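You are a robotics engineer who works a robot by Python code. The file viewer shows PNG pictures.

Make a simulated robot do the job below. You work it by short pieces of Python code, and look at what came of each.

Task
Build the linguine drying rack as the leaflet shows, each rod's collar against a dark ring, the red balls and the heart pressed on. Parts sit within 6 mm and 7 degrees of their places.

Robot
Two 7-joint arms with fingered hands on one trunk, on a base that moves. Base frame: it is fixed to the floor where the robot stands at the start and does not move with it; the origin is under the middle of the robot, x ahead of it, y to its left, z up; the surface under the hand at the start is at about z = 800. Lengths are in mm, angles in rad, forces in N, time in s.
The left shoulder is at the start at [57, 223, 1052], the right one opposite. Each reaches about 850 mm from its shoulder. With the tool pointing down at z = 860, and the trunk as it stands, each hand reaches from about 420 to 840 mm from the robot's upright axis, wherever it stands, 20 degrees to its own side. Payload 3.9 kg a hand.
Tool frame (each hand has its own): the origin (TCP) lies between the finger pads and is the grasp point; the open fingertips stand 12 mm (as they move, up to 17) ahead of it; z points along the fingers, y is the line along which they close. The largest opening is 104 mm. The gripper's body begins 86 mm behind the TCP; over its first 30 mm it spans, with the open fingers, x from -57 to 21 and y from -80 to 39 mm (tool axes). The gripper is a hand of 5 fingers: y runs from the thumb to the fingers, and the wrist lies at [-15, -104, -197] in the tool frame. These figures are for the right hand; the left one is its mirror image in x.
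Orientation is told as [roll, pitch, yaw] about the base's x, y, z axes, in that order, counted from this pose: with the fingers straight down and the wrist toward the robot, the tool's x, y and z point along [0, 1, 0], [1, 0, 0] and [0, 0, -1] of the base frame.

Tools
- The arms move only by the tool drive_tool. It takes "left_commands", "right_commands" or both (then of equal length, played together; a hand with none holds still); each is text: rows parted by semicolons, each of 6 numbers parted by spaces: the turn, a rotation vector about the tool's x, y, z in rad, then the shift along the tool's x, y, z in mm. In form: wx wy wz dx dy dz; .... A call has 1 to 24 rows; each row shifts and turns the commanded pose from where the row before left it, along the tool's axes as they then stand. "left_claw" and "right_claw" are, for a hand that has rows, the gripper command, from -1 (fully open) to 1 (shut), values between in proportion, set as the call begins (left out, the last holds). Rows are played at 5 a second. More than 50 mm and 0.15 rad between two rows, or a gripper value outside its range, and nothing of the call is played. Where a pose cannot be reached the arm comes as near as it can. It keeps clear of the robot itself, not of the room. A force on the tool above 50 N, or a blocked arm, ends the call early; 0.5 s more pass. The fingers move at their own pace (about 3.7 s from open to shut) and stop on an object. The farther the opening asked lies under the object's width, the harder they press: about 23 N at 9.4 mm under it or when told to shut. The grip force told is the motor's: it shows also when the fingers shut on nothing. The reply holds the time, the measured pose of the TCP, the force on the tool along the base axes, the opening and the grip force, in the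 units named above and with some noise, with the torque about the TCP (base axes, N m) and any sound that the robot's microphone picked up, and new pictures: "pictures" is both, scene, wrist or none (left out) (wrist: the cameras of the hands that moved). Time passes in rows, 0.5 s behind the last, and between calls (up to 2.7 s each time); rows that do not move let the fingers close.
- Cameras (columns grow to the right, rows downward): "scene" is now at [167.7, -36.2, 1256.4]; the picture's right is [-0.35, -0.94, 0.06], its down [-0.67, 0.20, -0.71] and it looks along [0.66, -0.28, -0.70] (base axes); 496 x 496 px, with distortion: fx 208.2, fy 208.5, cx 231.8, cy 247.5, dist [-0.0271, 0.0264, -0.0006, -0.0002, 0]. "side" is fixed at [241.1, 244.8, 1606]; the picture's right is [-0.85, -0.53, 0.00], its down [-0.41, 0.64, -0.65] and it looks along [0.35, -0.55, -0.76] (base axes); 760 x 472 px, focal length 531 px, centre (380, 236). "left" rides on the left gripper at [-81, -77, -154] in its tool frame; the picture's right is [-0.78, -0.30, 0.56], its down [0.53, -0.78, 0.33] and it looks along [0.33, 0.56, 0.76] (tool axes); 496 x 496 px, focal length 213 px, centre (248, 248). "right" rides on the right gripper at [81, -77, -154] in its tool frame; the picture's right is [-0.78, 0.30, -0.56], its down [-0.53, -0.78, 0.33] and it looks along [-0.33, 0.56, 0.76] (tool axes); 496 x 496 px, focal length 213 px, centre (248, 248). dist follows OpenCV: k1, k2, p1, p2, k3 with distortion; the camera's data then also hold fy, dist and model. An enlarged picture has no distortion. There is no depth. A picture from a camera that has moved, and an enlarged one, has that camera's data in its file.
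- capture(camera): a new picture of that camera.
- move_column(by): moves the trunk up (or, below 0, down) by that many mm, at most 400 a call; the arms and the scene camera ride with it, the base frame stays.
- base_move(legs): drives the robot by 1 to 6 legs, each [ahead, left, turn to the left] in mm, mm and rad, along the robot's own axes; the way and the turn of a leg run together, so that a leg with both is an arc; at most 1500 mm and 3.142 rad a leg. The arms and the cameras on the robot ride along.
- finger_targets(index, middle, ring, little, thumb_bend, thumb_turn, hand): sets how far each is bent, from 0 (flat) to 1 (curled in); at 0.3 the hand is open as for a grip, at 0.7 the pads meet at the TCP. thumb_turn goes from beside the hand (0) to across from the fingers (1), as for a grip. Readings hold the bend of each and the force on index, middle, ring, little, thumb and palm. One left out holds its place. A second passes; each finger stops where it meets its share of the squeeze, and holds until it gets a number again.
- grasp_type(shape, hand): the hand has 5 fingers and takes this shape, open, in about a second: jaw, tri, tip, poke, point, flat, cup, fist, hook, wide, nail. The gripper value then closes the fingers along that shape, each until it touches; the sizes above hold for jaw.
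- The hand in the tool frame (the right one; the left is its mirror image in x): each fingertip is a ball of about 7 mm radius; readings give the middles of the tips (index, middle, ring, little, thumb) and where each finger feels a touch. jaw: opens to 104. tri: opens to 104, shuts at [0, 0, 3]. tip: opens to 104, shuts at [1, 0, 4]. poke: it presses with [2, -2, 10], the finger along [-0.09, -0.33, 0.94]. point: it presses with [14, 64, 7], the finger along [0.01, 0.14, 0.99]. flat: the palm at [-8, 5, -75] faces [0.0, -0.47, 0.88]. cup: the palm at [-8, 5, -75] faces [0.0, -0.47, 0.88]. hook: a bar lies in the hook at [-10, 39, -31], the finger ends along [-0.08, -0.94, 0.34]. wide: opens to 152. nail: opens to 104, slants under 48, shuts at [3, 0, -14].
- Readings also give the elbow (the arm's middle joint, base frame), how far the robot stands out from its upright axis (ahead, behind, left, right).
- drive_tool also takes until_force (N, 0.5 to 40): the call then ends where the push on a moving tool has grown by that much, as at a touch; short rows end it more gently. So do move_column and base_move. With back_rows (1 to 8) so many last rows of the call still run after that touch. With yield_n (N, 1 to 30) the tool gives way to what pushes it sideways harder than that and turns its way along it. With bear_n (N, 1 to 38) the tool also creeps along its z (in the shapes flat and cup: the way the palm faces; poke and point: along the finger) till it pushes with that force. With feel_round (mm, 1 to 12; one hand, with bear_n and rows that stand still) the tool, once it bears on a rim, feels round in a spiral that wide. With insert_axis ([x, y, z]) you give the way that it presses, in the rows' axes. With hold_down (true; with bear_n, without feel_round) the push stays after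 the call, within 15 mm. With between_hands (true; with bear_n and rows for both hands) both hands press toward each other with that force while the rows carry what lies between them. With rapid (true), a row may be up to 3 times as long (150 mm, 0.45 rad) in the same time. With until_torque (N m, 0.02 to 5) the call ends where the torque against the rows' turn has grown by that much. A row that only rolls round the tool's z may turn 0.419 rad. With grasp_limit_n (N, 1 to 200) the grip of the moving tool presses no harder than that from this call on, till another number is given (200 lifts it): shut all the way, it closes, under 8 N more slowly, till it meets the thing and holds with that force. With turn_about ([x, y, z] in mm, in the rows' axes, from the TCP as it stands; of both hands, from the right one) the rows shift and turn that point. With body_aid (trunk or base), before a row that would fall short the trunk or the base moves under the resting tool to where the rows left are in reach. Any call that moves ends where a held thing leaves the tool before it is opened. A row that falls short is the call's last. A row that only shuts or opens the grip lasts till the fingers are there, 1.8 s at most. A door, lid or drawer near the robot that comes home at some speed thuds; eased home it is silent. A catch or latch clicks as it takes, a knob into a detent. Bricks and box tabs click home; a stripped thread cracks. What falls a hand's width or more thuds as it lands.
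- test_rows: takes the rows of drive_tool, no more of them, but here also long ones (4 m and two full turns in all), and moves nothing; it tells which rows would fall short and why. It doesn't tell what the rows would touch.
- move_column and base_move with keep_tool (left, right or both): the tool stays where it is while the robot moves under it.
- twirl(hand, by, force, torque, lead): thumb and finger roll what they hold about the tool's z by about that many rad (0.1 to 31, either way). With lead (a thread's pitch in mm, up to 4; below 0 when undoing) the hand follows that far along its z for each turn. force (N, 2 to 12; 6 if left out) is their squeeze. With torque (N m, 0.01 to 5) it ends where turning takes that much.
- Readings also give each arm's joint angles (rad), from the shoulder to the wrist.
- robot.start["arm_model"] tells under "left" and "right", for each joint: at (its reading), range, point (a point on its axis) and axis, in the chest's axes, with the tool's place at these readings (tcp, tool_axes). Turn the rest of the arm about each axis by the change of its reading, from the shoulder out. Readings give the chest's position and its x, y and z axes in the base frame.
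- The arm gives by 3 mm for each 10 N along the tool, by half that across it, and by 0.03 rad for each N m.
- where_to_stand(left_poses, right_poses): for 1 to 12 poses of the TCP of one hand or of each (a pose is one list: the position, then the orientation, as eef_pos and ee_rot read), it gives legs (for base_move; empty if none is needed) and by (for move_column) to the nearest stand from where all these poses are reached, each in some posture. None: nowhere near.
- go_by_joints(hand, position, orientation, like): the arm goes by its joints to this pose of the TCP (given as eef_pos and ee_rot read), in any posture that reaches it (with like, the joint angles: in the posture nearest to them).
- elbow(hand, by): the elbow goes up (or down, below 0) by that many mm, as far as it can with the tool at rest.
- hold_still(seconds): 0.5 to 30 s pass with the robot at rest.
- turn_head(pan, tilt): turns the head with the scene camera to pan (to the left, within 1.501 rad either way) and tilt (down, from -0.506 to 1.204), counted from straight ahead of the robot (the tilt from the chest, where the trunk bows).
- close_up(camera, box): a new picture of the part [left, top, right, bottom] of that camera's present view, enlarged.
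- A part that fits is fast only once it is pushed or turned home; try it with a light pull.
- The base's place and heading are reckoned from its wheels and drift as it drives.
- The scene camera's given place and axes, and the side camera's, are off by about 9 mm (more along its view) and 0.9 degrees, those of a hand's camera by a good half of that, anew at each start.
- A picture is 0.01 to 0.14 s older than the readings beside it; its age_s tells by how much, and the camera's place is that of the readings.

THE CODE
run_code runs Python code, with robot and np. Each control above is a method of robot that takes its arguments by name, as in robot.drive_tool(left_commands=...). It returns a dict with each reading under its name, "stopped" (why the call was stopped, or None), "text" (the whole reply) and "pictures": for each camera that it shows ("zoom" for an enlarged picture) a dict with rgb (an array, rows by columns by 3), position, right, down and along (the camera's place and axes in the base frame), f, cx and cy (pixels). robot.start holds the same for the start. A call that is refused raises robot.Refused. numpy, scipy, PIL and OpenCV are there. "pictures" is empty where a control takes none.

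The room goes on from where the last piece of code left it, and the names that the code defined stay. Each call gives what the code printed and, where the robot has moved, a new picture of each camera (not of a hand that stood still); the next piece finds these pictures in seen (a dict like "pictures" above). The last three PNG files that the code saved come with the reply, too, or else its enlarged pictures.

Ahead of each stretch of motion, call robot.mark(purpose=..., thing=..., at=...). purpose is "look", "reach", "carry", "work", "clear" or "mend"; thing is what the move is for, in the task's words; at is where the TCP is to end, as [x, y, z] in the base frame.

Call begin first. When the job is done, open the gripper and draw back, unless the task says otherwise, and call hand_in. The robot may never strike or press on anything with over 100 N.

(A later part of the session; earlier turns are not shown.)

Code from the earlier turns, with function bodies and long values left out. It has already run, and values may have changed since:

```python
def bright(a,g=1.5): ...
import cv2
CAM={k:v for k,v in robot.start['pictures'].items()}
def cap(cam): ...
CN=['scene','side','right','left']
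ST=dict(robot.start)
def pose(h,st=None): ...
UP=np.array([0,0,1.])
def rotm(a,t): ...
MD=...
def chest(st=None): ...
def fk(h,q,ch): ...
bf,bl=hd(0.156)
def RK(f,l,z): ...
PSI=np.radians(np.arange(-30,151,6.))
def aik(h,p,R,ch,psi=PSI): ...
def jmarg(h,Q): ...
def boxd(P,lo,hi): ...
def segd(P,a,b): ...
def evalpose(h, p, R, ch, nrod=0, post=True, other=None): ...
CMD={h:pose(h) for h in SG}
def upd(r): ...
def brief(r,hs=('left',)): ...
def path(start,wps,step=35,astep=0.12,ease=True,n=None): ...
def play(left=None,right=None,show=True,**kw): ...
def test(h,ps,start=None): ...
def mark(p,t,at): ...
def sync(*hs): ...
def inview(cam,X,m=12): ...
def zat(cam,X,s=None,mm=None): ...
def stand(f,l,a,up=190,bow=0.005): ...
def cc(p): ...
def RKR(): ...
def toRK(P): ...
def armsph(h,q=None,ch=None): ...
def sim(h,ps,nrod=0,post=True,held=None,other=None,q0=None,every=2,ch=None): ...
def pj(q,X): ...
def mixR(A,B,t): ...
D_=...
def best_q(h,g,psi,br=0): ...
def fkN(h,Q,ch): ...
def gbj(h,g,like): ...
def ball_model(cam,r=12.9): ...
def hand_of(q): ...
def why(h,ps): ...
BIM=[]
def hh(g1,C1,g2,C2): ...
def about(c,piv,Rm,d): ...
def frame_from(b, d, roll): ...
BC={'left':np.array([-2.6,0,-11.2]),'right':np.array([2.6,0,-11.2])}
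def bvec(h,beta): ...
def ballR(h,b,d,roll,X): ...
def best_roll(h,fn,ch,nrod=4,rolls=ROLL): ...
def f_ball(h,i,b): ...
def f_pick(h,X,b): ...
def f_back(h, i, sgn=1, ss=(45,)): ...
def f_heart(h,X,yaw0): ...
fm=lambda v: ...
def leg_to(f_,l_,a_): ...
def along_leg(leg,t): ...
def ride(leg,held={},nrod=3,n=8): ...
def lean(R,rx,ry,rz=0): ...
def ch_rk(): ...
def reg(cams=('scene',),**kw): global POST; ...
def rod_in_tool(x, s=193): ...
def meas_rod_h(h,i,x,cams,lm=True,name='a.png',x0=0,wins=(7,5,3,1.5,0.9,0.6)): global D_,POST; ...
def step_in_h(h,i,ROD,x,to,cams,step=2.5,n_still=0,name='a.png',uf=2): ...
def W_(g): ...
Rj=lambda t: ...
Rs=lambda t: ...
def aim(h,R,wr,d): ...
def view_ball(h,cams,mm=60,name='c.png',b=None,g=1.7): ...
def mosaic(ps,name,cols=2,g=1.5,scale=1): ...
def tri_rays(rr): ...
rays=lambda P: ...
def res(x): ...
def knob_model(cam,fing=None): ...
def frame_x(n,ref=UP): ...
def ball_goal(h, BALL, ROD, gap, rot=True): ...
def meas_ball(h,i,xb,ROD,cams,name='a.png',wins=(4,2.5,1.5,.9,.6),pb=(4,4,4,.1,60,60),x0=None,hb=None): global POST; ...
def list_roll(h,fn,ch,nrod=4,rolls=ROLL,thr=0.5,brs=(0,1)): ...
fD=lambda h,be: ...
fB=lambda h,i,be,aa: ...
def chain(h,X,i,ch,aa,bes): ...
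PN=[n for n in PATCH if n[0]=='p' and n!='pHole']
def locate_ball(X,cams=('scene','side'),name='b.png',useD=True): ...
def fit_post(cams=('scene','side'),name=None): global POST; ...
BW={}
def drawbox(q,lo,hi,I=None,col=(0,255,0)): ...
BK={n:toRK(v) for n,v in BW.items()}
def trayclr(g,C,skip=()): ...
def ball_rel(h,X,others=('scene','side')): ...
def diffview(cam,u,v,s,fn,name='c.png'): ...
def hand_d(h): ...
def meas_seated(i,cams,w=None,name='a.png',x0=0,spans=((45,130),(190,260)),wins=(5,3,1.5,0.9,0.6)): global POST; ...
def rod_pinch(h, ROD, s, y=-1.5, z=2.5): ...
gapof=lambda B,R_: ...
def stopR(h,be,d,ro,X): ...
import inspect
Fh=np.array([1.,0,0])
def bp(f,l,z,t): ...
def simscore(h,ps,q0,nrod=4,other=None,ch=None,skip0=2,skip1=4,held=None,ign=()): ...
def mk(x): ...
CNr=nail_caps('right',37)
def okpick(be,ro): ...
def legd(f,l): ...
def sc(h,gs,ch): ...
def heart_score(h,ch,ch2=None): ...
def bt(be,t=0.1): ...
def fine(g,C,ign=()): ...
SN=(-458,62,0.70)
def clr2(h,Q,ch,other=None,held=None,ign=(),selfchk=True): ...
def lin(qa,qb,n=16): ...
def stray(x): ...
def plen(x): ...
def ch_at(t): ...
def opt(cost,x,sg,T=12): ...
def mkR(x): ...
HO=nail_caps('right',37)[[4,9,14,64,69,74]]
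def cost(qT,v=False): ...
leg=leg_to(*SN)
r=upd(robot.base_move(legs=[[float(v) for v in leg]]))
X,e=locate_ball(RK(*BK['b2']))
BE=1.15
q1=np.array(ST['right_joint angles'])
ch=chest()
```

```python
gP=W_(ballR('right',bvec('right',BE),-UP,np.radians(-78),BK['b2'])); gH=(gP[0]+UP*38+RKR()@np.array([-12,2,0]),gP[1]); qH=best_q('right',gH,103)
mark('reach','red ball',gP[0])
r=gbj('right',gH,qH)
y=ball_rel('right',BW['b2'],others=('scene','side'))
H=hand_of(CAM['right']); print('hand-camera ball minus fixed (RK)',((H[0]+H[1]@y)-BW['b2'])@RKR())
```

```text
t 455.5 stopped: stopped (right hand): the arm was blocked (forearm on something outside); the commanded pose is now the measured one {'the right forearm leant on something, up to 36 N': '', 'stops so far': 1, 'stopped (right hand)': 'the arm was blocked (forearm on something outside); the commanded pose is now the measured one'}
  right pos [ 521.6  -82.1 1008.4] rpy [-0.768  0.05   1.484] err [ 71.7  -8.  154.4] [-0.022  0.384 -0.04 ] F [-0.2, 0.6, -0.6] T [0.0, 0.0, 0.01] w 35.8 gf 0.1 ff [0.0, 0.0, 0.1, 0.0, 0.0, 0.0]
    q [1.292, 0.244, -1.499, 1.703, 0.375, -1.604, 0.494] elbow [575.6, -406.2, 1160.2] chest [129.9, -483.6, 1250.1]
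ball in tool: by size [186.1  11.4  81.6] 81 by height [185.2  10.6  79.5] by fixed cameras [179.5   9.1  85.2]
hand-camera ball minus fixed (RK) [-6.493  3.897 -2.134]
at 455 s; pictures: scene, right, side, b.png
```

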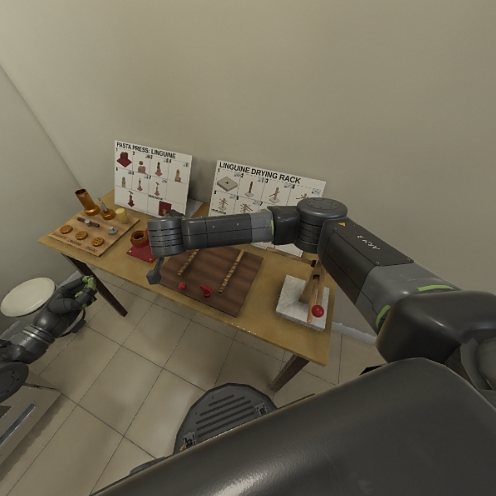

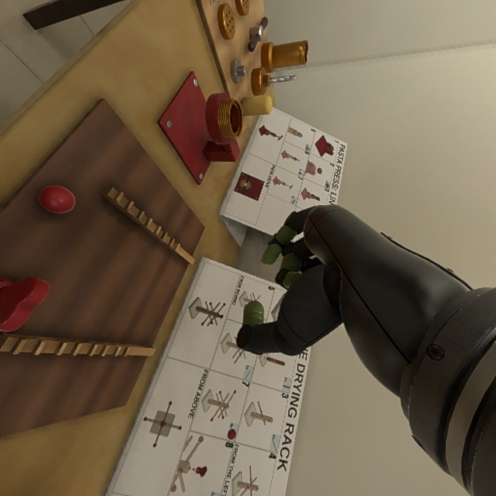

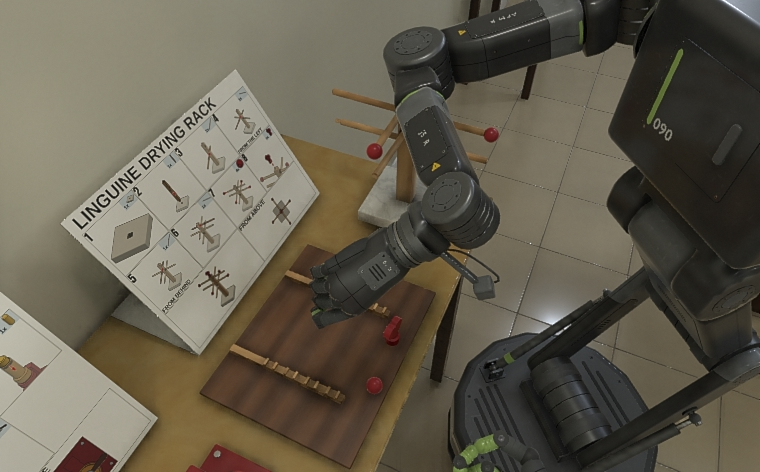

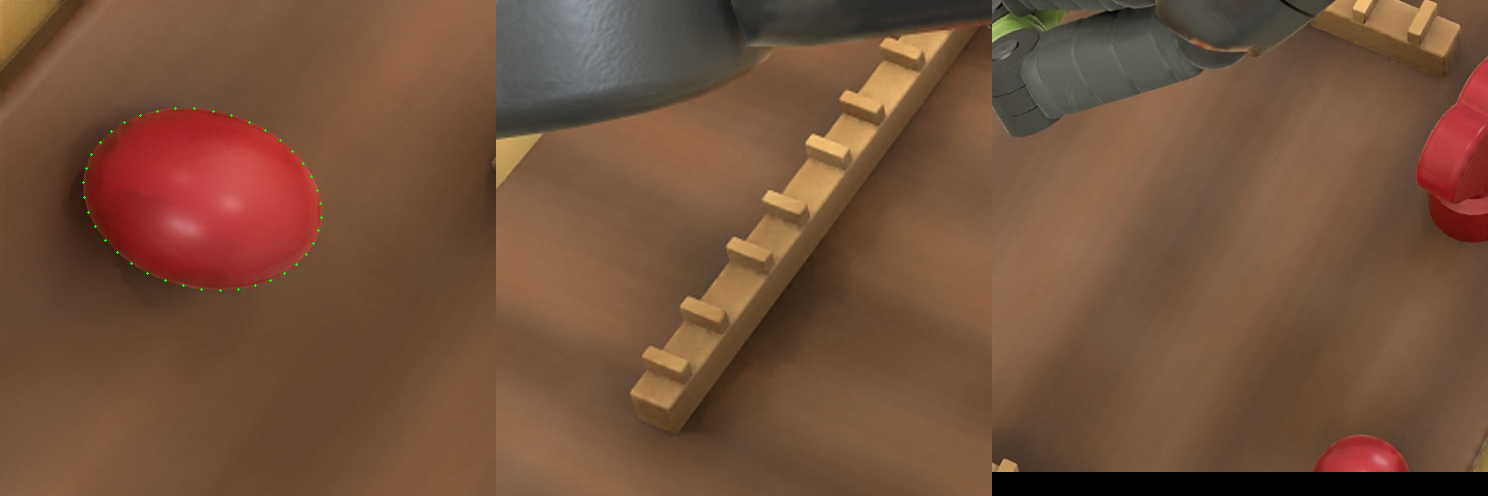

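```python
print(r['text'][:1500])
for c_ in CN: cap(c_)
print('elbow RK',toRK(np.array(ST['right_elbow'])))
mosaic([bright(zat('left',RK(0,20,1090),mm=260)['rgb'],1.4),bright(zat('left',RK(0,0,940),mm=420)['rgb'],1.4),bright(zat('side',RK(0,0,980),mm=420)['rgb'],1.3),bright(zat('scene',RK(0,0,900),mm=330)['rgb'],1.3)],'a.png',cols=2,g=1)
```

```text
clock: 455.5
left_eef_pos: [277.3, 4.1, 1018.9]
left_ee_rot: [-1.718, 0.294, 1.101]
left_force: [0.3, -0.3, -0.2]
left_torque: [0.0, 0.01, -0.02]
left_grip_width: 0.0
left_grip_force: 3.1
left_shape: nail
left_bend: [0.76, 0.97, 0.99, 1.0, 0.5, 1.0]
left_finger forces: [0.0, 0.0, 0.0, 0.1, 0.1, 0.0]
left_fingertips: [[-3.4, 3.6, -14.1], [7.5, -2.5, -54.0], [25.3, -5.5, -61.1], [37.3, -7.1, -66.7], [-2.2, -7.8, -16.3]]
left_joint angles: [1.288, 1.269, -2.098, 1.943, -1.696, -0.654, -1.501]
left_elbow: [-173.6, -25.4, 1208.4]
right_eef_pos: [521.6, -82.1, 1008.4]
right_ee_rot: [-0.768, 0.05, 1.484]
right_force: [-0.2, 0.6, -0.6]
right_torque: [0.0, 0.0, 0.01]
right_grip_width: 35.8
right_grip_force: 0.1
right_shape: nail
right_bend: [0.66, 0.93, 0.95, 0.96, 0.46, 1.0]
right_finger forces: [0.0, 0.0, 0.1, 0.0, 0.0, 0.0]
right_fingertips: [[2.3, 26.6, -12.7], [-8.9, -2.8, -48.2], [-25.4, -8.2, -55.4], [-36.0, -8.2, -62.6], [0.8, -26.7, -15.2]]
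right_joint angles: [1.292, 0.244, -1.499, 1.703, 0.375, -1.604, 0.494]
right_elbow: [575.6, -406.2, 1160.2]
the right forearm leant on something, up to 36 N
trunk travel left (down, up): [-364.0, 28.0]
robot x, y, heading: [148.9, -463.4, 0.856]
stands out: [572.0, 324.0, 605.0, 337.0]
chest position: [129.9, -483.6, 1250.1]
chest axes: [[0.6567, 0.7542, -0.0048], [-0.7542, 0.6567, -0.0018], [0.0018, 0.0048, 1.0]]
head pan, tilt: [-0.3, 0.829]
stops so far: 1
stopped (right hand): the arm was blocked (forearm on something outside); the co
elbow RK [ -33.216   51.401 1160.2  ]
at 455 s; pictures: a.png
```

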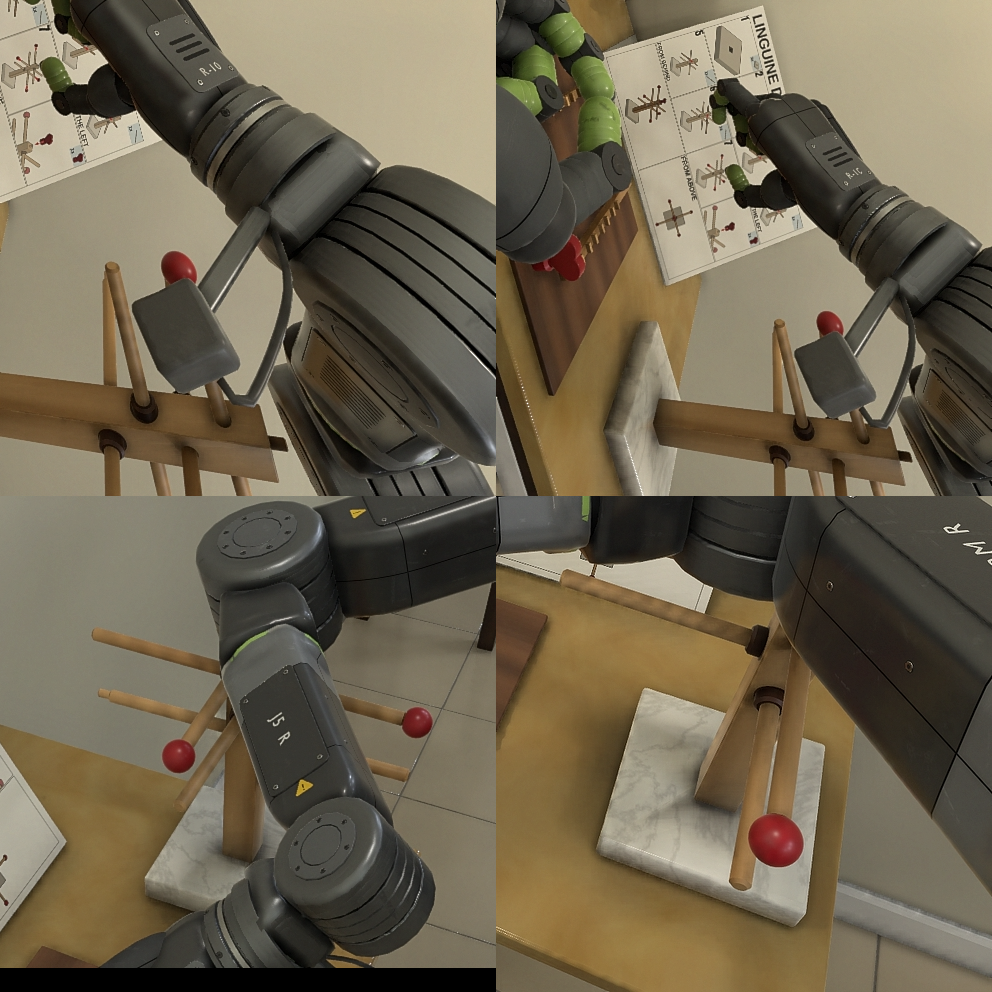

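```python
q1=np.array(ST['right_joint angles']); ch=chest(); c0=pose('right'); sync('right')
print('model clearance now',clr2('right',q1[None],ch)[:2])
for g,n in ((fk('right',q1,ch)[:2],'now'),(gH,'hover'),(gP,'pick')):
    print(n,toRK(g[0]).round())
    for psi in (50,60,70,80,90,100,110):
        Q,E,W,S=aik('right',g[0],g[1],ch,np.radians([psi])); print('  ',psi,Q[0,0].round(2),'elbow',toRK(E[0]).round(),clr2('right',Q[0],ch,ign=('tray','table','heart'))[:2])
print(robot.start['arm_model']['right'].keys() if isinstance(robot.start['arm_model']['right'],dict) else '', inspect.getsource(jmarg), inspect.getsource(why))
```

```text
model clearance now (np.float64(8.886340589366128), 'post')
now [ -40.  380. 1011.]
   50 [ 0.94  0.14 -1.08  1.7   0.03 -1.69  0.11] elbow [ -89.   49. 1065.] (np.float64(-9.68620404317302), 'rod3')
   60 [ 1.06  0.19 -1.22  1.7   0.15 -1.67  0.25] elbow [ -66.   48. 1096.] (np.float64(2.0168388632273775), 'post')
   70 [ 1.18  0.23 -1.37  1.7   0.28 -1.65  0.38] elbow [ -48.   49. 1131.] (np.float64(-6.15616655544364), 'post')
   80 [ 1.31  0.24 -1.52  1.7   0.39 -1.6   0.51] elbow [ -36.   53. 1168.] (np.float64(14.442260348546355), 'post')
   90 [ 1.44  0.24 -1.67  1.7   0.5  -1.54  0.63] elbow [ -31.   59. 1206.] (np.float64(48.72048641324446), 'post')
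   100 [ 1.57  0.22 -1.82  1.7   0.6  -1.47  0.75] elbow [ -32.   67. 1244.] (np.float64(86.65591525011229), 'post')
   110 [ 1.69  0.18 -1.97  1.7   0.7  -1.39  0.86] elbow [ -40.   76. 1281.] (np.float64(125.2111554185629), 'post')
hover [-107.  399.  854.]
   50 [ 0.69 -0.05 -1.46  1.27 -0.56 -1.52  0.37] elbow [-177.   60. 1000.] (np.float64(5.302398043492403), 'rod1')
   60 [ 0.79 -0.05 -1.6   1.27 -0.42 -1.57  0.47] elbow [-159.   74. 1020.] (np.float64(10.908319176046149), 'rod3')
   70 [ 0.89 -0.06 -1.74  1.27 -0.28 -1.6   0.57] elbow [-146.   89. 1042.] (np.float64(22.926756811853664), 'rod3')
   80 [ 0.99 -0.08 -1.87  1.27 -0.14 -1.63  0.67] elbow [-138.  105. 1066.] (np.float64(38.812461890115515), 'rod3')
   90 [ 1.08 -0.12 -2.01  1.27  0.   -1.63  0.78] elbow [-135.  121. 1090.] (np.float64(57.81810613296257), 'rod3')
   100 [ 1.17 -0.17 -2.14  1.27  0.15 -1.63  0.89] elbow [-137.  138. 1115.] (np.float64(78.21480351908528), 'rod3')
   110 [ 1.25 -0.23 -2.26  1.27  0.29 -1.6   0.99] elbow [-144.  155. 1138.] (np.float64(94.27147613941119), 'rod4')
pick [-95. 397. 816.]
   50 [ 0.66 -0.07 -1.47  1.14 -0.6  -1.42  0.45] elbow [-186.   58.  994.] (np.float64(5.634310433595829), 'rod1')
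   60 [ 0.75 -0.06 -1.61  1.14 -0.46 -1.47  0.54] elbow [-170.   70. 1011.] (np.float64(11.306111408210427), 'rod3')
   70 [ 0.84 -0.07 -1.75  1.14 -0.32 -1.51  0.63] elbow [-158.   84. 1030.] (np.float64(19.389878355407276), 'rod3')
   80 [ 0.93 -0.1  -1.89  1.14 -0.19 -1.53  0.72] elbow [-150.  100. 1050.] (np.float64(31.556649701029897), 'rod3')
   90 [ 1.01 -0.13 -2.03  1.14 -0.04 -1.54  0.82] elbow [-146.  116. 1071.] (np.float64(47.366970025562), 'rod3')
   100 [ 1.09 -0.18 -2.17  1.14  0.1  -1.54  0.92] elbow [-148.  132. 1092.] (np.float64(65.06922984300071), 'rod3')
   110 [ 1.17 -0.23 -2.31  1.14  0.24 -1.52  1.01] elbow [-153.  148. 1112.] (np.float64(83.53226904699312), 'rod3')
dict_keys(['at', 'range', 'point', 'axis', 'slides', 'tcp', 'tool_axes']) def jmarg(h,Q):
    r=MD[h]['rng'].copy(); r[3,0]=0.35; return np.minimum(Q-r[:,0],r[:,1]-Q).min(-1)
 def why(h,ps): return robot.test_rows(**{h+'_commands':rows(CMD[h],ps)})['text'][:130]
at 455 s; pictures: none, as the robot has not moved
```

```python
mark('mend','red ball',CMD['right'][0])
r=upd(robot.elbow(hand='right',by=70)); brief(r,('right',)); sync('right')
for c_ in CN: cap(c_)
print('elbow RK',toRK(np.array(ST['right_elbow'])))
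q1=np.array(ST['right_joint angles']); c0=CMD['right']
gP=W_(ballR('right',bvec('right',BE),-UP,np.radians(-83),BK['b2'])); off=RKR()@np.array([-6.5,3.9,-2.1])-(hand_of(CAM['right'])[0]-c0[0]); print(off@RKR())
gH=(gP[0]+off+UP*36+RKR()@np.array([-8,2,0]),gP[1])
g1=(RK(-112,398,960),mixR(c0[1],gH[1],0.6))
pr=path(c0,[g1,gH],step=25,astep=0.08); sim('right',pr+path(gH,[(gP[0]+off,gP[1])]),nrod=4,every=1)
print([trayclr((toRK(p-off),RKR().T@R),CNr)[0] for p,R in pr]); test('right',pr+[(gP[0]+off,gP[1])])
mosaic([bright(zat('left',RK(0,20,1060),mm=260)['rgb'],1.4),bright(zat('scene',RK(0,0,980),mm=400)['rgb'],1.3)],'a.png',cols=2,g=1)
```

```text
t 456.6 stopped: None {'stops so far': 1}
  right pos [ 521.7  -82.2 1008.5] rpy [-0.767  0.05   1.482] err [ 0.1 -0.1  0.1] [ 0.     0.001 -0.002] F [-1.1, 0.6, -0.1] T [-0.01, 0.03, 0.01] w 35.8 gf 0.0 ff [0.0, 0.1, 0.0, 0.1, 0.1, 0.0]
    q [1.51, 0.234, -1.754, 1.705, 0.557, -1.501, 0.698] elbow [581.9, -394.2, 1224.2] chest [130.3, -483.6, 1250.0]
elbow RK [ -25.154   62.296 1224.2  ]
[-5.019  1.583  1.32 ]
0 [ -48.  382. 1005.] [ 1.5   0.21 -1.77  1.7   0.53 -1.52  0.71] m0.49  [(67, 'post', 2), (90, 'rod4', 2), (99, 'self', 0)]
1 [-70. 387. 997.] [ 1.48  0.14 -1.8   1.71  0.48 -1.58  0.75] m0.43  [(71, 'post', 2), (87, 'rod4', 2), (99, 'self', 0)]
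2 [-91. 392. 987.] [ 1.45  0.08 -1.84  1.69  0.43 -1.63  0.77] m0.38  [(79, 'post', 2), (83, 'rod4', 2), (99, 'self', 0)]
3 [-109.  397.  971.] [ 1.42  0.01 -1.9   1.66  0.36 -1.67  0.79] m0.34  [(80, 'rod4', 2), (87, 'other', 16), (87, 'post', 2)]
4 [-112.  399.  948.] [ 1.38 -0.03 -1.97  1.61  0.29 -1.67  0.81] m0.34  [(74, 'rod4', 2), (82, 'other', 16), (90, 'post', 2)]
5 [-111.  400.  924.] [ 1.33 -0.06 -2.02  1.55  0.22 -1.66  0.82] m0.34  [(68, 'rod4', 2), (73, 'tray', 6), (75, 'heart', 10)]
6 [-111.  401.  900.] [ 1.27 -0.08 -2.05  1.49  0.16 -1.64  0.83] m0.33  [(49, 'tray', 6), (62, 'heart', 10), (63, 'rod4', 2)]
7 [-109.  401.  876.] [ 1.21 -0.09 -2.08  1.42  0.1  -1.61  0.84] m0.31  [(25, 'tray', 6), (47, 'heart', 14), (60, 'table', 6)]
8 [-108.  401.  860.] [ 1.16 -0.1  -2.09  1.36  0.05 -1.59  0.83] m0.30  [(9, 'tray', 6), (42, 'heart', 14), (44, 'table', 6)]
9 [-108.  401.  853.] [ 1.13 -0.1  -2.08  1.34  0.02 -1.58  0.82] m0.30  [(2, 'tray', 6), (37, 'table', 6), (40, 'heart', 14)]
10 [-104.  400.  835.] [ 1.09 -0.1  -2.08  1.28 -0.02 -1.55  0.82] m0.30  [(-15, 'tray', 6), (19, 'table', 6), (37, 'heart', 14)]
11 [-100.  399.  817.] [ 1.04 -0.1  -2.07  1.22 -0.07 -1.51  0.83] m0.30  [(-25, 'tray', 10), (1, 'table', 6), (35, 'heart', 14)]
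[(149, 'heart'), (139, 'heart'), (129, 'heart'), (115, 'heart'), (94, 'heart'), (72, 'heart'), (52, 'heart'), (35, 'heart'), (29, 'heart'), (26, 'b2')]
every row is in reach
at 457 s; pictures: scene, side, a.png
```

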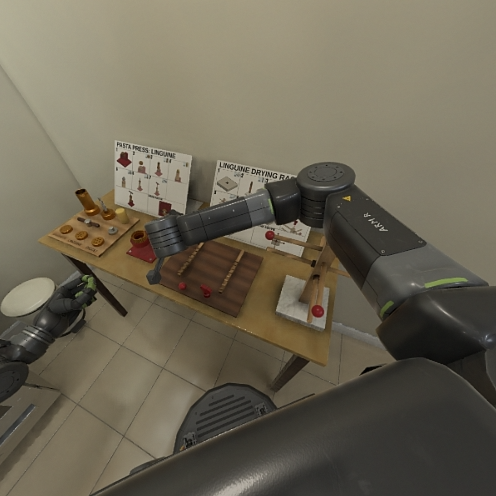

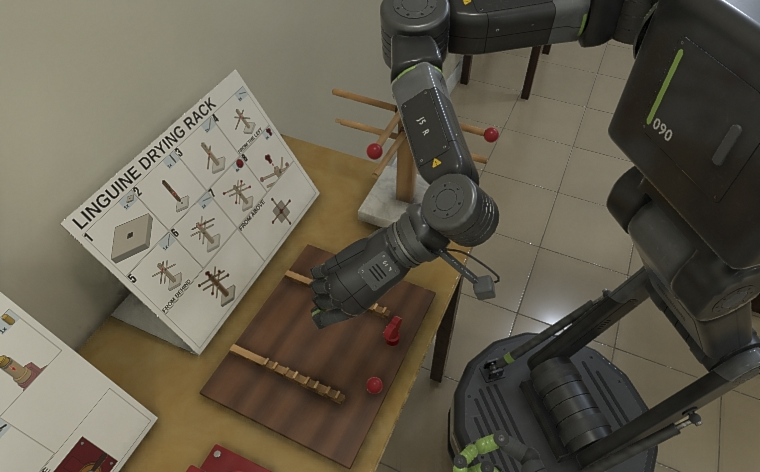

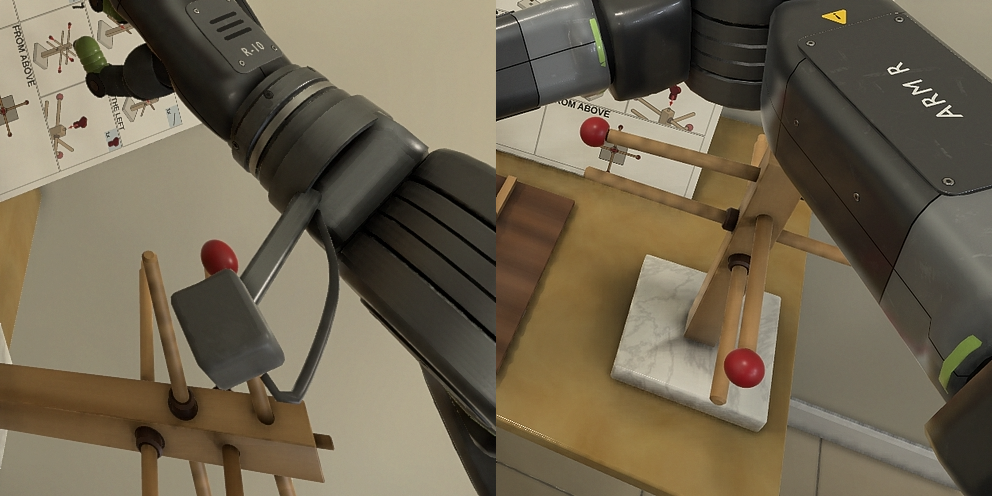

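```python
def nowclr(h,**kw): return clr2(h,np.array(ST[h+'_joint angles'])[None],chest(),other=armsph('left' if h=='right' else 'right'),**kw)[:2]
mark('reach','red ball',gP[0])
r=play(right=pr[:6]); c=nowclr('right',ign=('tray','table','heart')); print(c)
if not r['stopped'] and c[0]>55:
    r=play(right=pr[6:]); print(nowclr('right',ign=('tray','table','heart')))
    y=ball_rel('right',BW['b2']+RKR()@np.array([-6.5,3.9,-2.1]),others=('left','side'))
    H=hand_of(CAM['right']); print('hand-camera ball minus fixed (RK)',((H[0]+H[1]@y)-BW['b2'])@RKR())
```

```text
t 458.3 stopped: None {"right joints allow a turn about the tool's z of": [1.222, -1.92], 'stops so far': 1}
  right pos [444.5 -73.5 923.9] rpy [-1.072  0.011  1.578] err [-0.5  0.2 -0.1] [-0.004 -0.004  0.003] F [0.8, -0.5, 0.4] T [-0.04, -0.01, -0.01] w 35.8 gf 0.0 ff [0.0, 0.1, 0.1, 0.0, 0.1, 0.0]
    q [1.292, -0.044, -1.976, 1.56, 0.178, -1.67, 0.773] elbow [506.7, -345.1, 1150.5] chest [129.6, -483.5, 1250.0]
(np.float64(61.48516168103494), 'rod4')
t 459.7 stopped: None {"right joints allow a turn about the tool's z of": [0.873, -1.745], 'stops so far': 1}
  right pos [448.7 -69.4 853.8] rpy [-1.15   0.004  1.605] err [0.1 2.3 0.5] [-0.004 -0.     0.003] F [1.0, -0.4, -0.8] T [0.03, -0.01, -0.01] w 35.8 gf 0.0 ff [0.1, 0.0, 0.0, 0.1, 0.1, 0.1]
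    q [1.025, -0.047, -1.923, 1.342, -0.14, -1.58, 0.682] elbow [479.1, -371.9, 1073.4] chest [129.4, -483.6, 1250.2]
(np.float64(39.79517004317647), 'rod3')
ball in tool: by size [34.6 -2.3 10.3] 57 by height [ 41.3 -12.7 -10.9] by fixed cameras [32.7 -2.1  8.3]
hand-camera ball minus fixed (RK) [-5.48   3.543 -4.633]
at 460 s; pictures: scene, right, side, b.png
```

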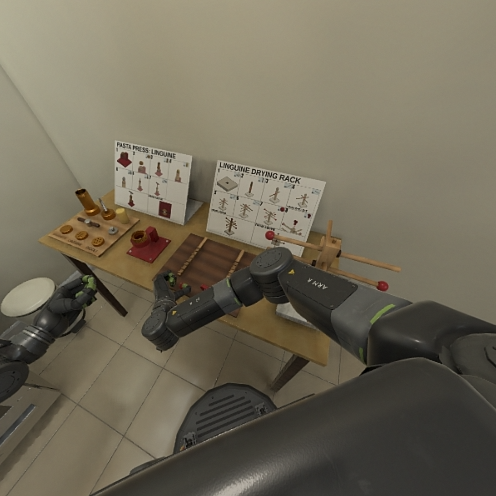

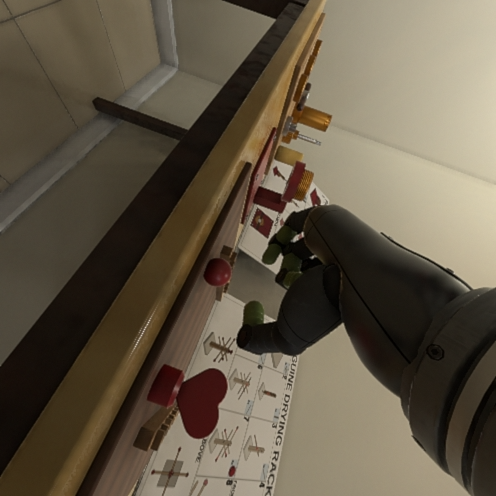

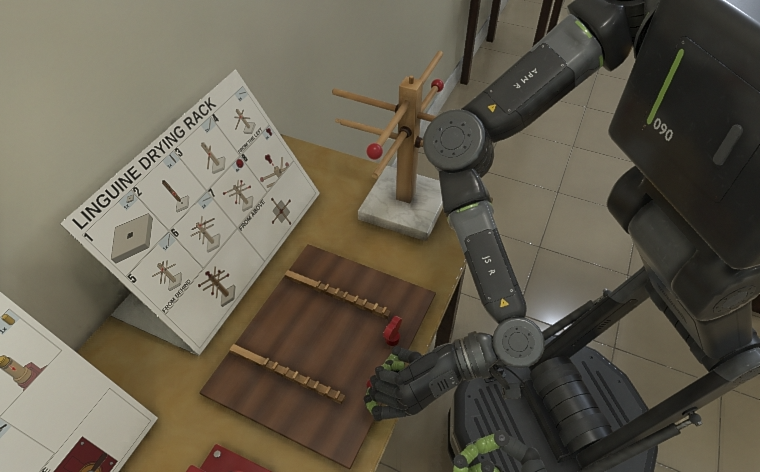

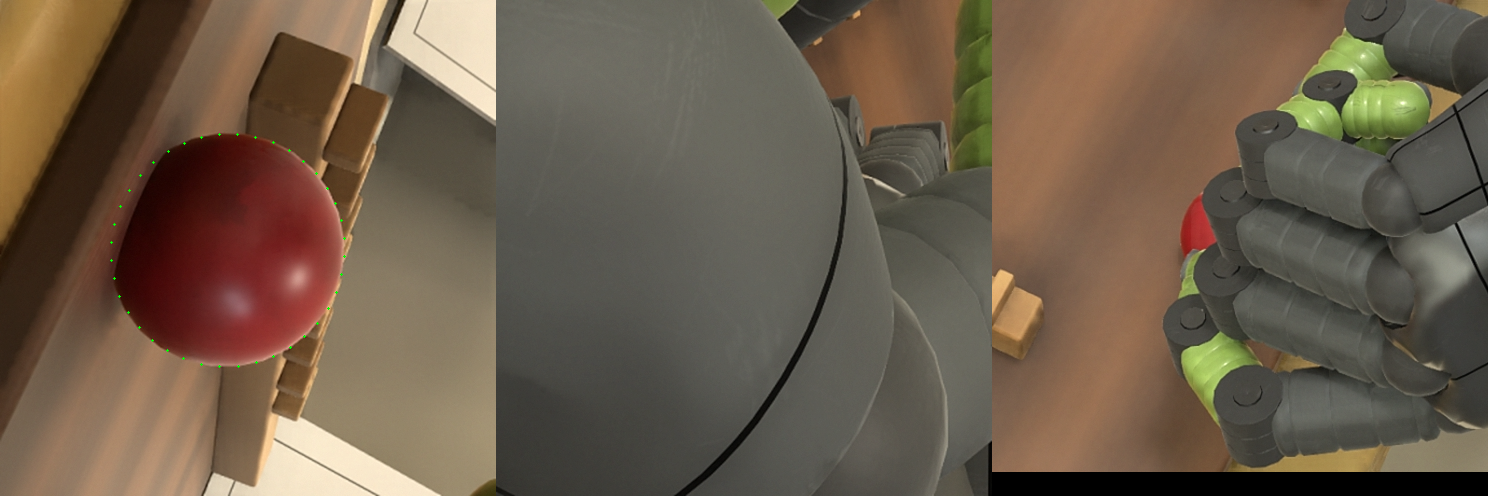

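```python
ch=chest(); q1=np.array(ST['right_joint angles']); c0=CMD['right']
p,R=pose('right'); tgt=c0[0]+R@(y-np.array([2.5,-0.5,-11.5]))
FB=RK(-150,0,1037)
def segclr(q):
    x,R_,P,A=fk('right',q,ch); return segd(FB[None],P[1],P[3])[0]-13, toRK(P[3]).round()
print('now',segclr(q1), MD['right']['rng'][1])
for psi in (60,70,80,90,100):
    q=best_q('right',(tgt,c0[1]),psi); print(psi,q.round(2),segclr(q))
for ro in (-90,-95):
    R2=rotm(UP,np.radians(-ro-83))@c0[1]; g=(tgt+c0[1]@BC['right']-R2@BC['right'],R2)
    print(ro,trayclr(ballR('right',bvec('right',BE),-UP,np.radians(ro),BK['b2']),CNr,skip=('b2',)))
    for psi in (70,80,90,100):
        q=best_q('right',g,psi); print('  ',psi,q.round(2),segclr(q))
mosaic([bright(zat('left',RK(-170,0,1070),mm=330)['rgb'],1.4) if inview('left',FB) else CAM['left']['rgb'],bright(zat('right',RK(-97,306.5,835),mm=90)['rgb'],1.6),bright(zat('side',RK(-110,350,835),mm=200)['rgb'],1.3)],'a.png',cols=3,g=1)
HZ=zat('right',RK(-102,310,831),mm=80)
```

```text
now (np.float64(82.41745817071597), array([-126.,  101., 1075.])) [-0.401  2.566]
60 [ 0.74 -0.02 -1.62  1.21 -0.49 -1.42  0.51] (np.float64(36.98291111218505), array([-163.,   59., 1009.]))
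70 [ 0.84 -0.03 -1.76  1.21 -0.36 -1.46  0.6 ] (np.float64(46.03061693259152), array([-150.,   74., 1028.]))
80 [ 0.93 -0.05 -1.9   1.21 -0.23 -1.49  0.7 ] (np.float64(64.31715432368641), array([-141.,   91., 1050.]))
90 [ 1.02 -0.09 -2.04  1.21 -0.1  -1.51  0.8 ] (np.float64(86.15949055886388), array([-138.,  108., 1072.]))
100 [ 1.1  -0.14 -2.18  1.21  0.04 -1.51  0.91] (np.float64(108.77228773912326), array([-139.,  126., 1093.]))
-90 [(4, 'tray'), (12, 'table'), (16, 'heart'), (31, 'cr1')]
   70 [ 0.83  0.05 -1.75  1.3  -0.42 -1.36  0.56] (np.float64(26.410847121803947), array([-134.,   55., 1026.]))
   80 [ 0.92  0.02 -1.9   1.3  -0.31 -1.4   0.67] (np.float64(49.346905284895925), array([-125.,   73., 1048.]))
   90 [ 1.02 -0.02 -2.04  1.3  -0.19 -1.43  0.77] (np.float64(74.5668756602901), array([-120.,   92., 1071.]))
   100 [ 1.11 -0.07 -2.18  1.3  -0.07 -1.44  0.88] (np.float64(99.59090888665163), array([-121.,  112., 1094.]))
-95 [(4, 'tray'), (12, 'table'), (14, 'heart'), (33, 'cr1')]
   70 [ 0.82  0.1  -1.74  1.35 -0.47 -1.28  0.53] (np.float64(14.305559850243839), array([-125.,   40., 1024.]))
   80 [ 0.92  0.07 -1.89  1.35 -0.36 -1.33  0.64] (np.float64(40.7975664771421), array([-114.,   59., 1047.]))
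   90 [ 1.02  0.03 -2.03  1.35 -0.25 -1.36  0.75] (np.float64(67.77476770451129), array([-109.,   79., 1071.]))
   100 [ 1.11 -0.02 -2.17  1.35 -0.14 -1.39  0.86] (np.float64(93.8911837902553), array([-109.,  100., 1094.]))
at 460 s; pictures: a.png
```

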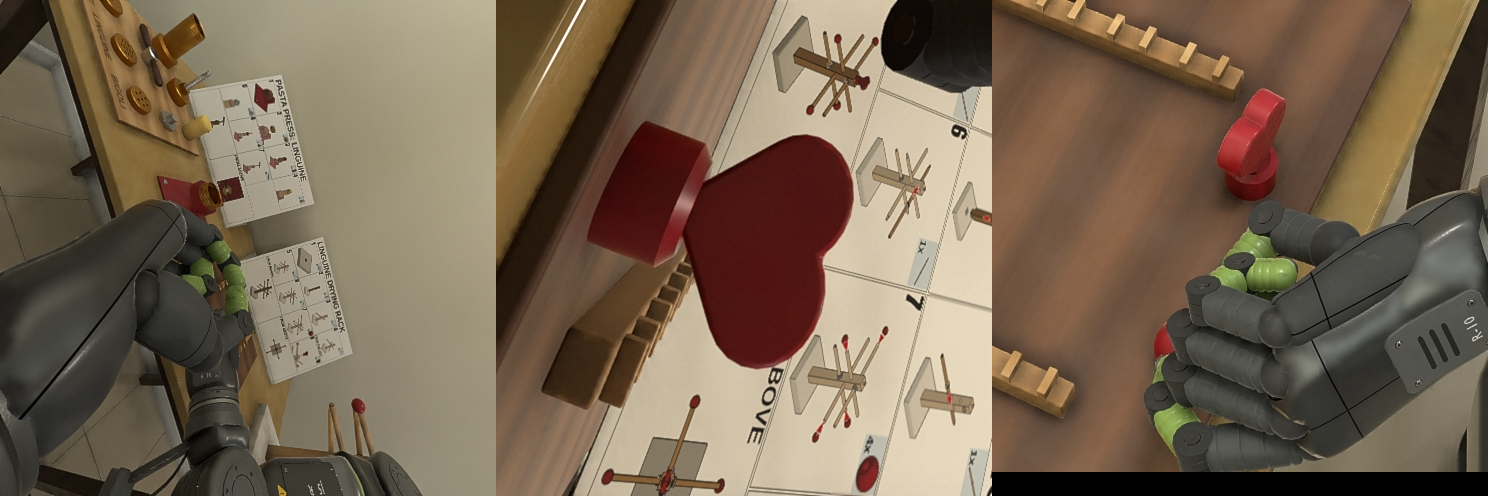

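```python
def ua(q):
    x,R_,P,A=fk('right',q,ch); u=A[2]*np.sign(A[2]@(P[3]-P[1])); a=A[3]; b=np.cross(u,a); return P[1],np.c_[u,a,b]
S_,F_=ua(q1); print('ball in upper-arm frame now',((FB-S_)@F_).round())
for psi in (74,78,82): S2,F2=ua(best_q('right',(tgt,c0[1]),psi)); print(psi,((FB-S2)@F2).round())
ims=[]
for c_ in ('scene','side'):
    q=zat(c_,S_+F_[:,0]*250,mm=300); Q=cc(q); I=bright(q['rgb'],1.8).copy()
    for s_ in (200,270):
        pts=pj(Q,np.array([S_+F_@[s_,a*40,b*40] for a,b in ((1,1),(1,-1),(-1,-1),(-1,1))])); cv2.polylines(I,[pts.astype(np.int32)],True,(0,255,255),1)
    for a in pj(Q,FB+ball_model(Q['position']-FB,13)[0]): cv2.circle(I,(int(a[0]),int(a[1])),1,(255,0,0),-1)
    ims.append(I)
mosaic(ims,'a.png',cols=2,g=1)
```

```text
ball in upper-arm frame now [273. -92.   9.]
74 [283. -49.  27.]
78 [281. -61.  24.]
82 [279. -73.  20.]
at 460 s; pictures: a.png
```

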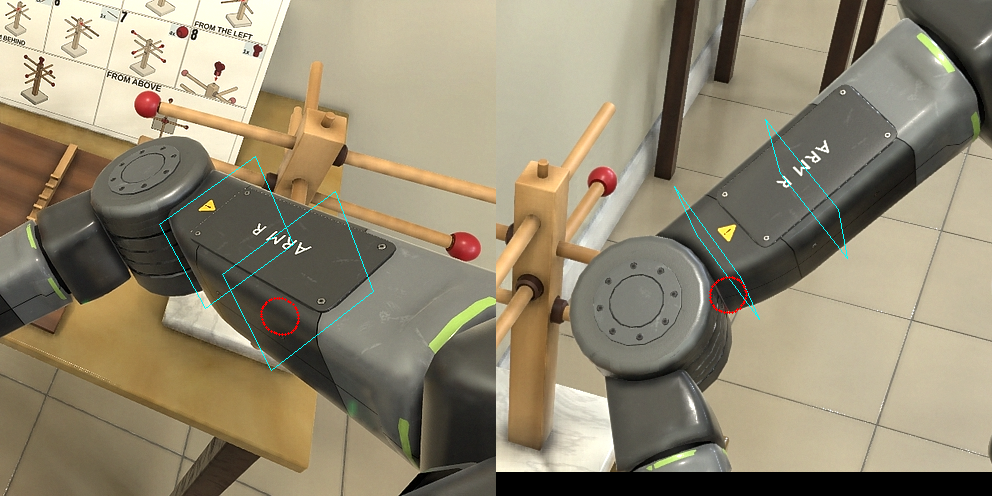

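```python
def drumclr(q,ch_):
    x,R_,P,A=fk('right',q,ch_); u=A[2]*np.sign(A[2]@(P[3]-P[1])); a=A[3]; b=np.cross(u,a)
    pts=[(FB,13),(RK(0,150,1066),13),(RK(0,146,1012),6),(RK(-146,0,981),6),(RK(0,0,1090),22)]+[(RK(f,0,1039),6) for f in (-120,-90,-60)]
    o=[]
    for X,r_ in pts:
        d=X-P[3]; ax_=abs(d@a); rr=np.linalg.norm(d-a*(d@a)); e=np.hypot(max(0,ax_-52),max(0,rr-45))
        v=np.array([(X-P[1])@u,(X-P[1])@a,(X-P[1])@b]); o.append(min(e,boxd(v[None],(0,-42,-42),(300,42,42))[0])-r_)
    return round(min(o))
def psi_of(h,q,ch_):
    g=fk(h,q,ch_)[:2]; ps=np.radians(np.arange(-60,170,1.)); Q=aik(h,g[0],g[1],ch_,ps)[0]; d=np.abs(Q-q).sum(2); return np.degrees(ps[d.min(0).argmin()])
print('psi now',psi_of('right',q1,ch),drumclr(q1,ch))
B0=np.r_[ST['robot x, y, heading'][:2],0]
for nm,da,df,dl,dz in (('as is',0,0,0,0),('up25',0,0,0,25),('turn .08',.08,0,0,0),('left 30',0,0,30,0),('left 30 turn .08',.08,0,30,0),('back 30',0,-30,0,0),('left 50 f10 turn .05',.05,10,50,0)):
    Rz=rotm(UP,da); c2=(B0+Rz@(ch[0]-B0)+RKR()@np.array([df,dl,dz]),Rz@ch[1]); o=[]
    for ro in (-78,-83,-88,-92):
        R2=rotm(UP,np.radians(-ro-83))@c0[1]; g=(tgt+c0[1]@BC['right']-R2@BC['right'],R2)
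        ps=np.arange(60,112,1.); Q=aik('right',g[0],g[1],c2,np.radians(ps))[0][0]; ok=np.where(Q[:,1]>-0.043)[0]
        o.append((ro,drumclr(Q[22],c2))+((int(ps[ok[-1]]),drumclr(Q[ok[-1]],c2)) if len(ok) else ()))
    print(nm,o)
```

```text
psi now 83.0 30
as is [(-78, 23), (-83, 15, 76, 0), (-88, 5, 90, 26), (-92, -2, 98, 42)]
up25 [(-78, 32), (-83, 20), (-88, 13, 84, 18), (-92, 7, 93, 38)]
turn .08 [(-78, 32, 83, 35), (-83, 26, 95, 58), (-88, 17, 104, 56), (-92, 9, 110, 47)]
left 30 [(-78, 34, 84, 40), (-83, 28, 94, 60), (-88, 18, 103, 54), (-92, 9, 108, 46)]
left 30 turn .08 [(-78, 44, 98, 58), (-83, 36, 106, 45), (-88, 27, 111, 40), (-92, 17, 111, 32)]
back 30 [(-78, 13, 70, 1), (-83, 5, 91, 27), (-88, -9, 101, 48), (-92, -13, 108, 60)]
left 50 f10 turn .05 [(-78, 48, 97, 47), (-83, 36, 104, 34), (-88, 25, 110, 32), (-92, 19, 111, 25)]
at 460 s; pictures: none, as the robot has not moved
```

```python
SN=(-457,96,0.775); c2=stand(*SN); print(legd(*SN[:2]))
for t in (0.05,0.12,0.2):
    o=[]
    for a_ in (145,178):
        s0,Q=evalpose('right',*ballR('right',bt(1.15,t),-Fh,np.radians(105),(a_,0,980)),c2,4)
        k=s0[0].argmax(); o.append('%.2f psi %d %s'%(s0[0,k],np.degrees(PSI[k]),Q[0,k].round(1) if Q is not None else None))
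    print('   t',t,o)
leg=leg_to(*SN); ch0=chest(); print(leg)
for t in (0.33,0.66,1):
    c2=ch_at(t); print(t,[(psi,drumclr(aik('right',c0[0],c0[1],c2,np.radians([psi]))[0][0,0],c2)) for psi in (70,76,83,90)],clr2('left',np.array(ST['left_joint angles'])[None],c2,other=armsph('right'))[:2])
print('pick',[(psi,drumclr(aik('right',tgt,c0[1],c2,np.radians([psi]))[0][0,0],c2)) for psi in (70,76,83,90)])
```

```text
341.1539242043099
   t 0.05 ['0.97 psi 72 [ 0.6  1.2 -0.5  1.2  1.8 -1.7 -0.8]', '1.23 psi 84 [ 1.1  1.2 -1.1  1.   1.9 -1.6 -0.9]']
   t 0.12 ['0.99 psi 78 [ 0.8  1.2 -0.7  1.2  1.9 -1.7 -0.9]', '1.06 psi 78 [ 1.   1.1 -0.9  0.9  1.8 -1.7 -1. ]']
   t 0.2 ['1.01 psi 78 [ 0.9  1.2 -0.8  1.1  1.9 -1.7 -0.9]', '0.89 psi 78 [ 1.1  1.1 -1.   0.9  1.8 -1.8 -1.1]']
[28.915 22.176  0.073]
0.33 [(70, -3), (76, 19), (83, 39), (90, 59)] (np.float64(125.80865041893179), 'other')
0.66 [(70, 5), (76, 23), (83, 46), (90, 48)] (np.float64(141.95757610011574), 'other')
1 [(70, 13), (76, 30), (83, 35), (90, 35)] (np.float64(159.12499917776856), 'other')
pick [(70, 2), (76, 21), (83, 42), (90, 45)]
at 460 s; pictures: none, as the robot has not moved
```

```python
r=upd(robot.base_move(legs=[[float(v) for v in leg]],keep_tool='right')); brief(r,('right',)); sync('left','right')
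for c_ in CN: cap(c_)
reg(names=PN,search=30); FB=RK(-150,0,1037); ch=chest(); q1=np.array(ST['right_joint angles']); c0=CMD['right']
print('psi',psi_of('right',q1,ch),drumclr(q1,ch))
BW['b2']=RK(*BK['b2'])
y=ball_rel('right',BW['b2']+RKR()@np.array([-5.5,3.5,-4.5]),others=('scene','side'))
H=hand_of(CAM['right']); print('hand-camera ball minus fixed (RK)',((H[0]+H[1]@y)-BW['b2'])@RKR())
tgt=c0[0]+c0[1]@(y-BC['right']); print((tgt-c0[0])@RKR(),[(psi,drumclr(best_q('right',(tgt,c0[1]),psi),ch)) for psi in (70,76,83,90)])
```

```text
t 461.2 stopped: None {'stops so far': 1}
  right pos [448.8 -70.9 853.4] rpy [-1.147 -0.001  1.601] err [0.2 0.8 0.1] [ 0.001  0.003 -0.001] F [0.1, -0.2, -0.8] T [0.02, 0.01, 0.03] w 35.8 gf 0.0 ff [0.0, 0.0, 0.0, 0.0, 0.1, 0.1]
    q [1.004, 0.094, -1.925, 1.541, -0.178, -1.714, 0.71] elbow [513.7, -341.7, 1065.6] chest [132.9, -449.0, 1249.1]
shift [1.063 0.588 0.904] [('scene', 'pA', 0.5), ('scene', 'pB', 0.8), ('scene', 'pD', 0.2), ('scene', 'pE', 0.8), ('scene', 'pF', 0.6), ('scene', 'pG', 0.3), ('scene', 'pH', 0.4)]
psi 82.0 34
ball in tool: by size [34.8 -0.6  9.6] 57 by height [36.  -2.5  5.8] by fixed cameras [34.5 -0.5  9.1]
hand-camera ball minus fixed (RK) [-5.164  3.369 -4.95 ]
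[  5.928  -0.781 -38.124] [(70, 2), (76, 23), (83, 43), (90, 46)]
at 461 s; pictures: scene, left, side, b.png
```

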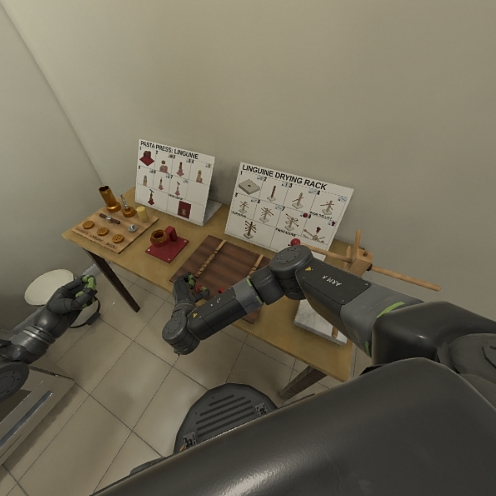

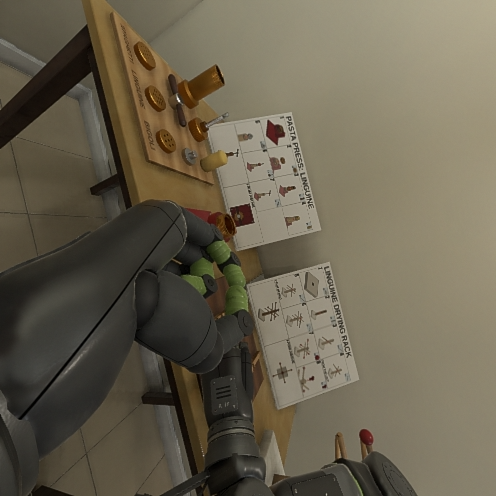

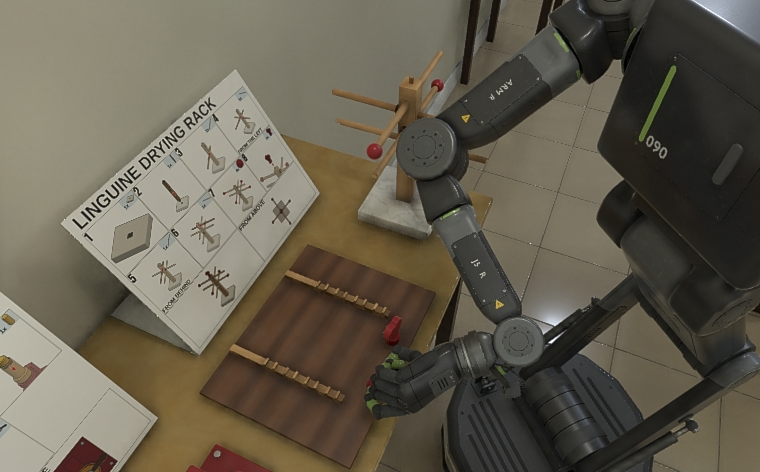

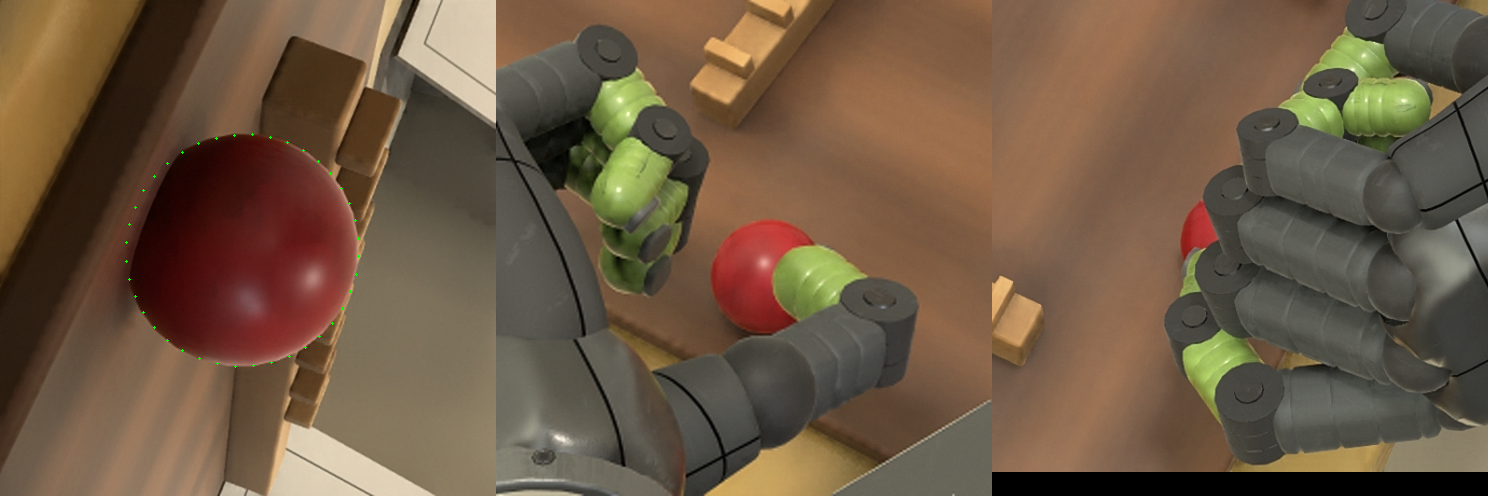

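```python
Yb=H[0]+H[1]@y
ps=path(c0,[(tgt+UP*24,c0[1]),(tgt+UP*2,c0[1])],step=10)
r=play(right=ps,until_force=4); q1=np.array(ST['right_joint angles']); print('psi',psi_of('right',q1,ch),drumclr(q1,chest()))
y=ball_rel('right',Yb,others=('scene','side'))
```

```text
t 463.2 stopped: None {"right joints allow a turn about the tool's z of": [1.047, -2.094], 'stops so far': 1}
  right pos [456.6 -69.6 816.6] rpy [-1.15   0.001  1.602] err [ 1.8  1.2 -0.7] [-0.002 -0.003  0.001] F [-0.3, 0.0, -0.2] T [0.0, 0.02, 0.0] w 35.8 gf 0.1 ff [0.0, 0.0, 0.0, 0.0, 0.1, 0.0]
    q [0.944, 0.079, -1.946, 1.421, -0.22, -1.641, 0.756] elbow [501.0, -349.0, 1049.5] chest [132.3, -449.0, 1250.3]
psi 82.0 41
ball in tool: by size [-9.2  9.6 10.5] 42 by height [ 14.9 -13.7 -31.3] by fixed cameras [ 5.1 -2.4 -9.2]
at 463 s; pictures: scene, right, side, b.png
```

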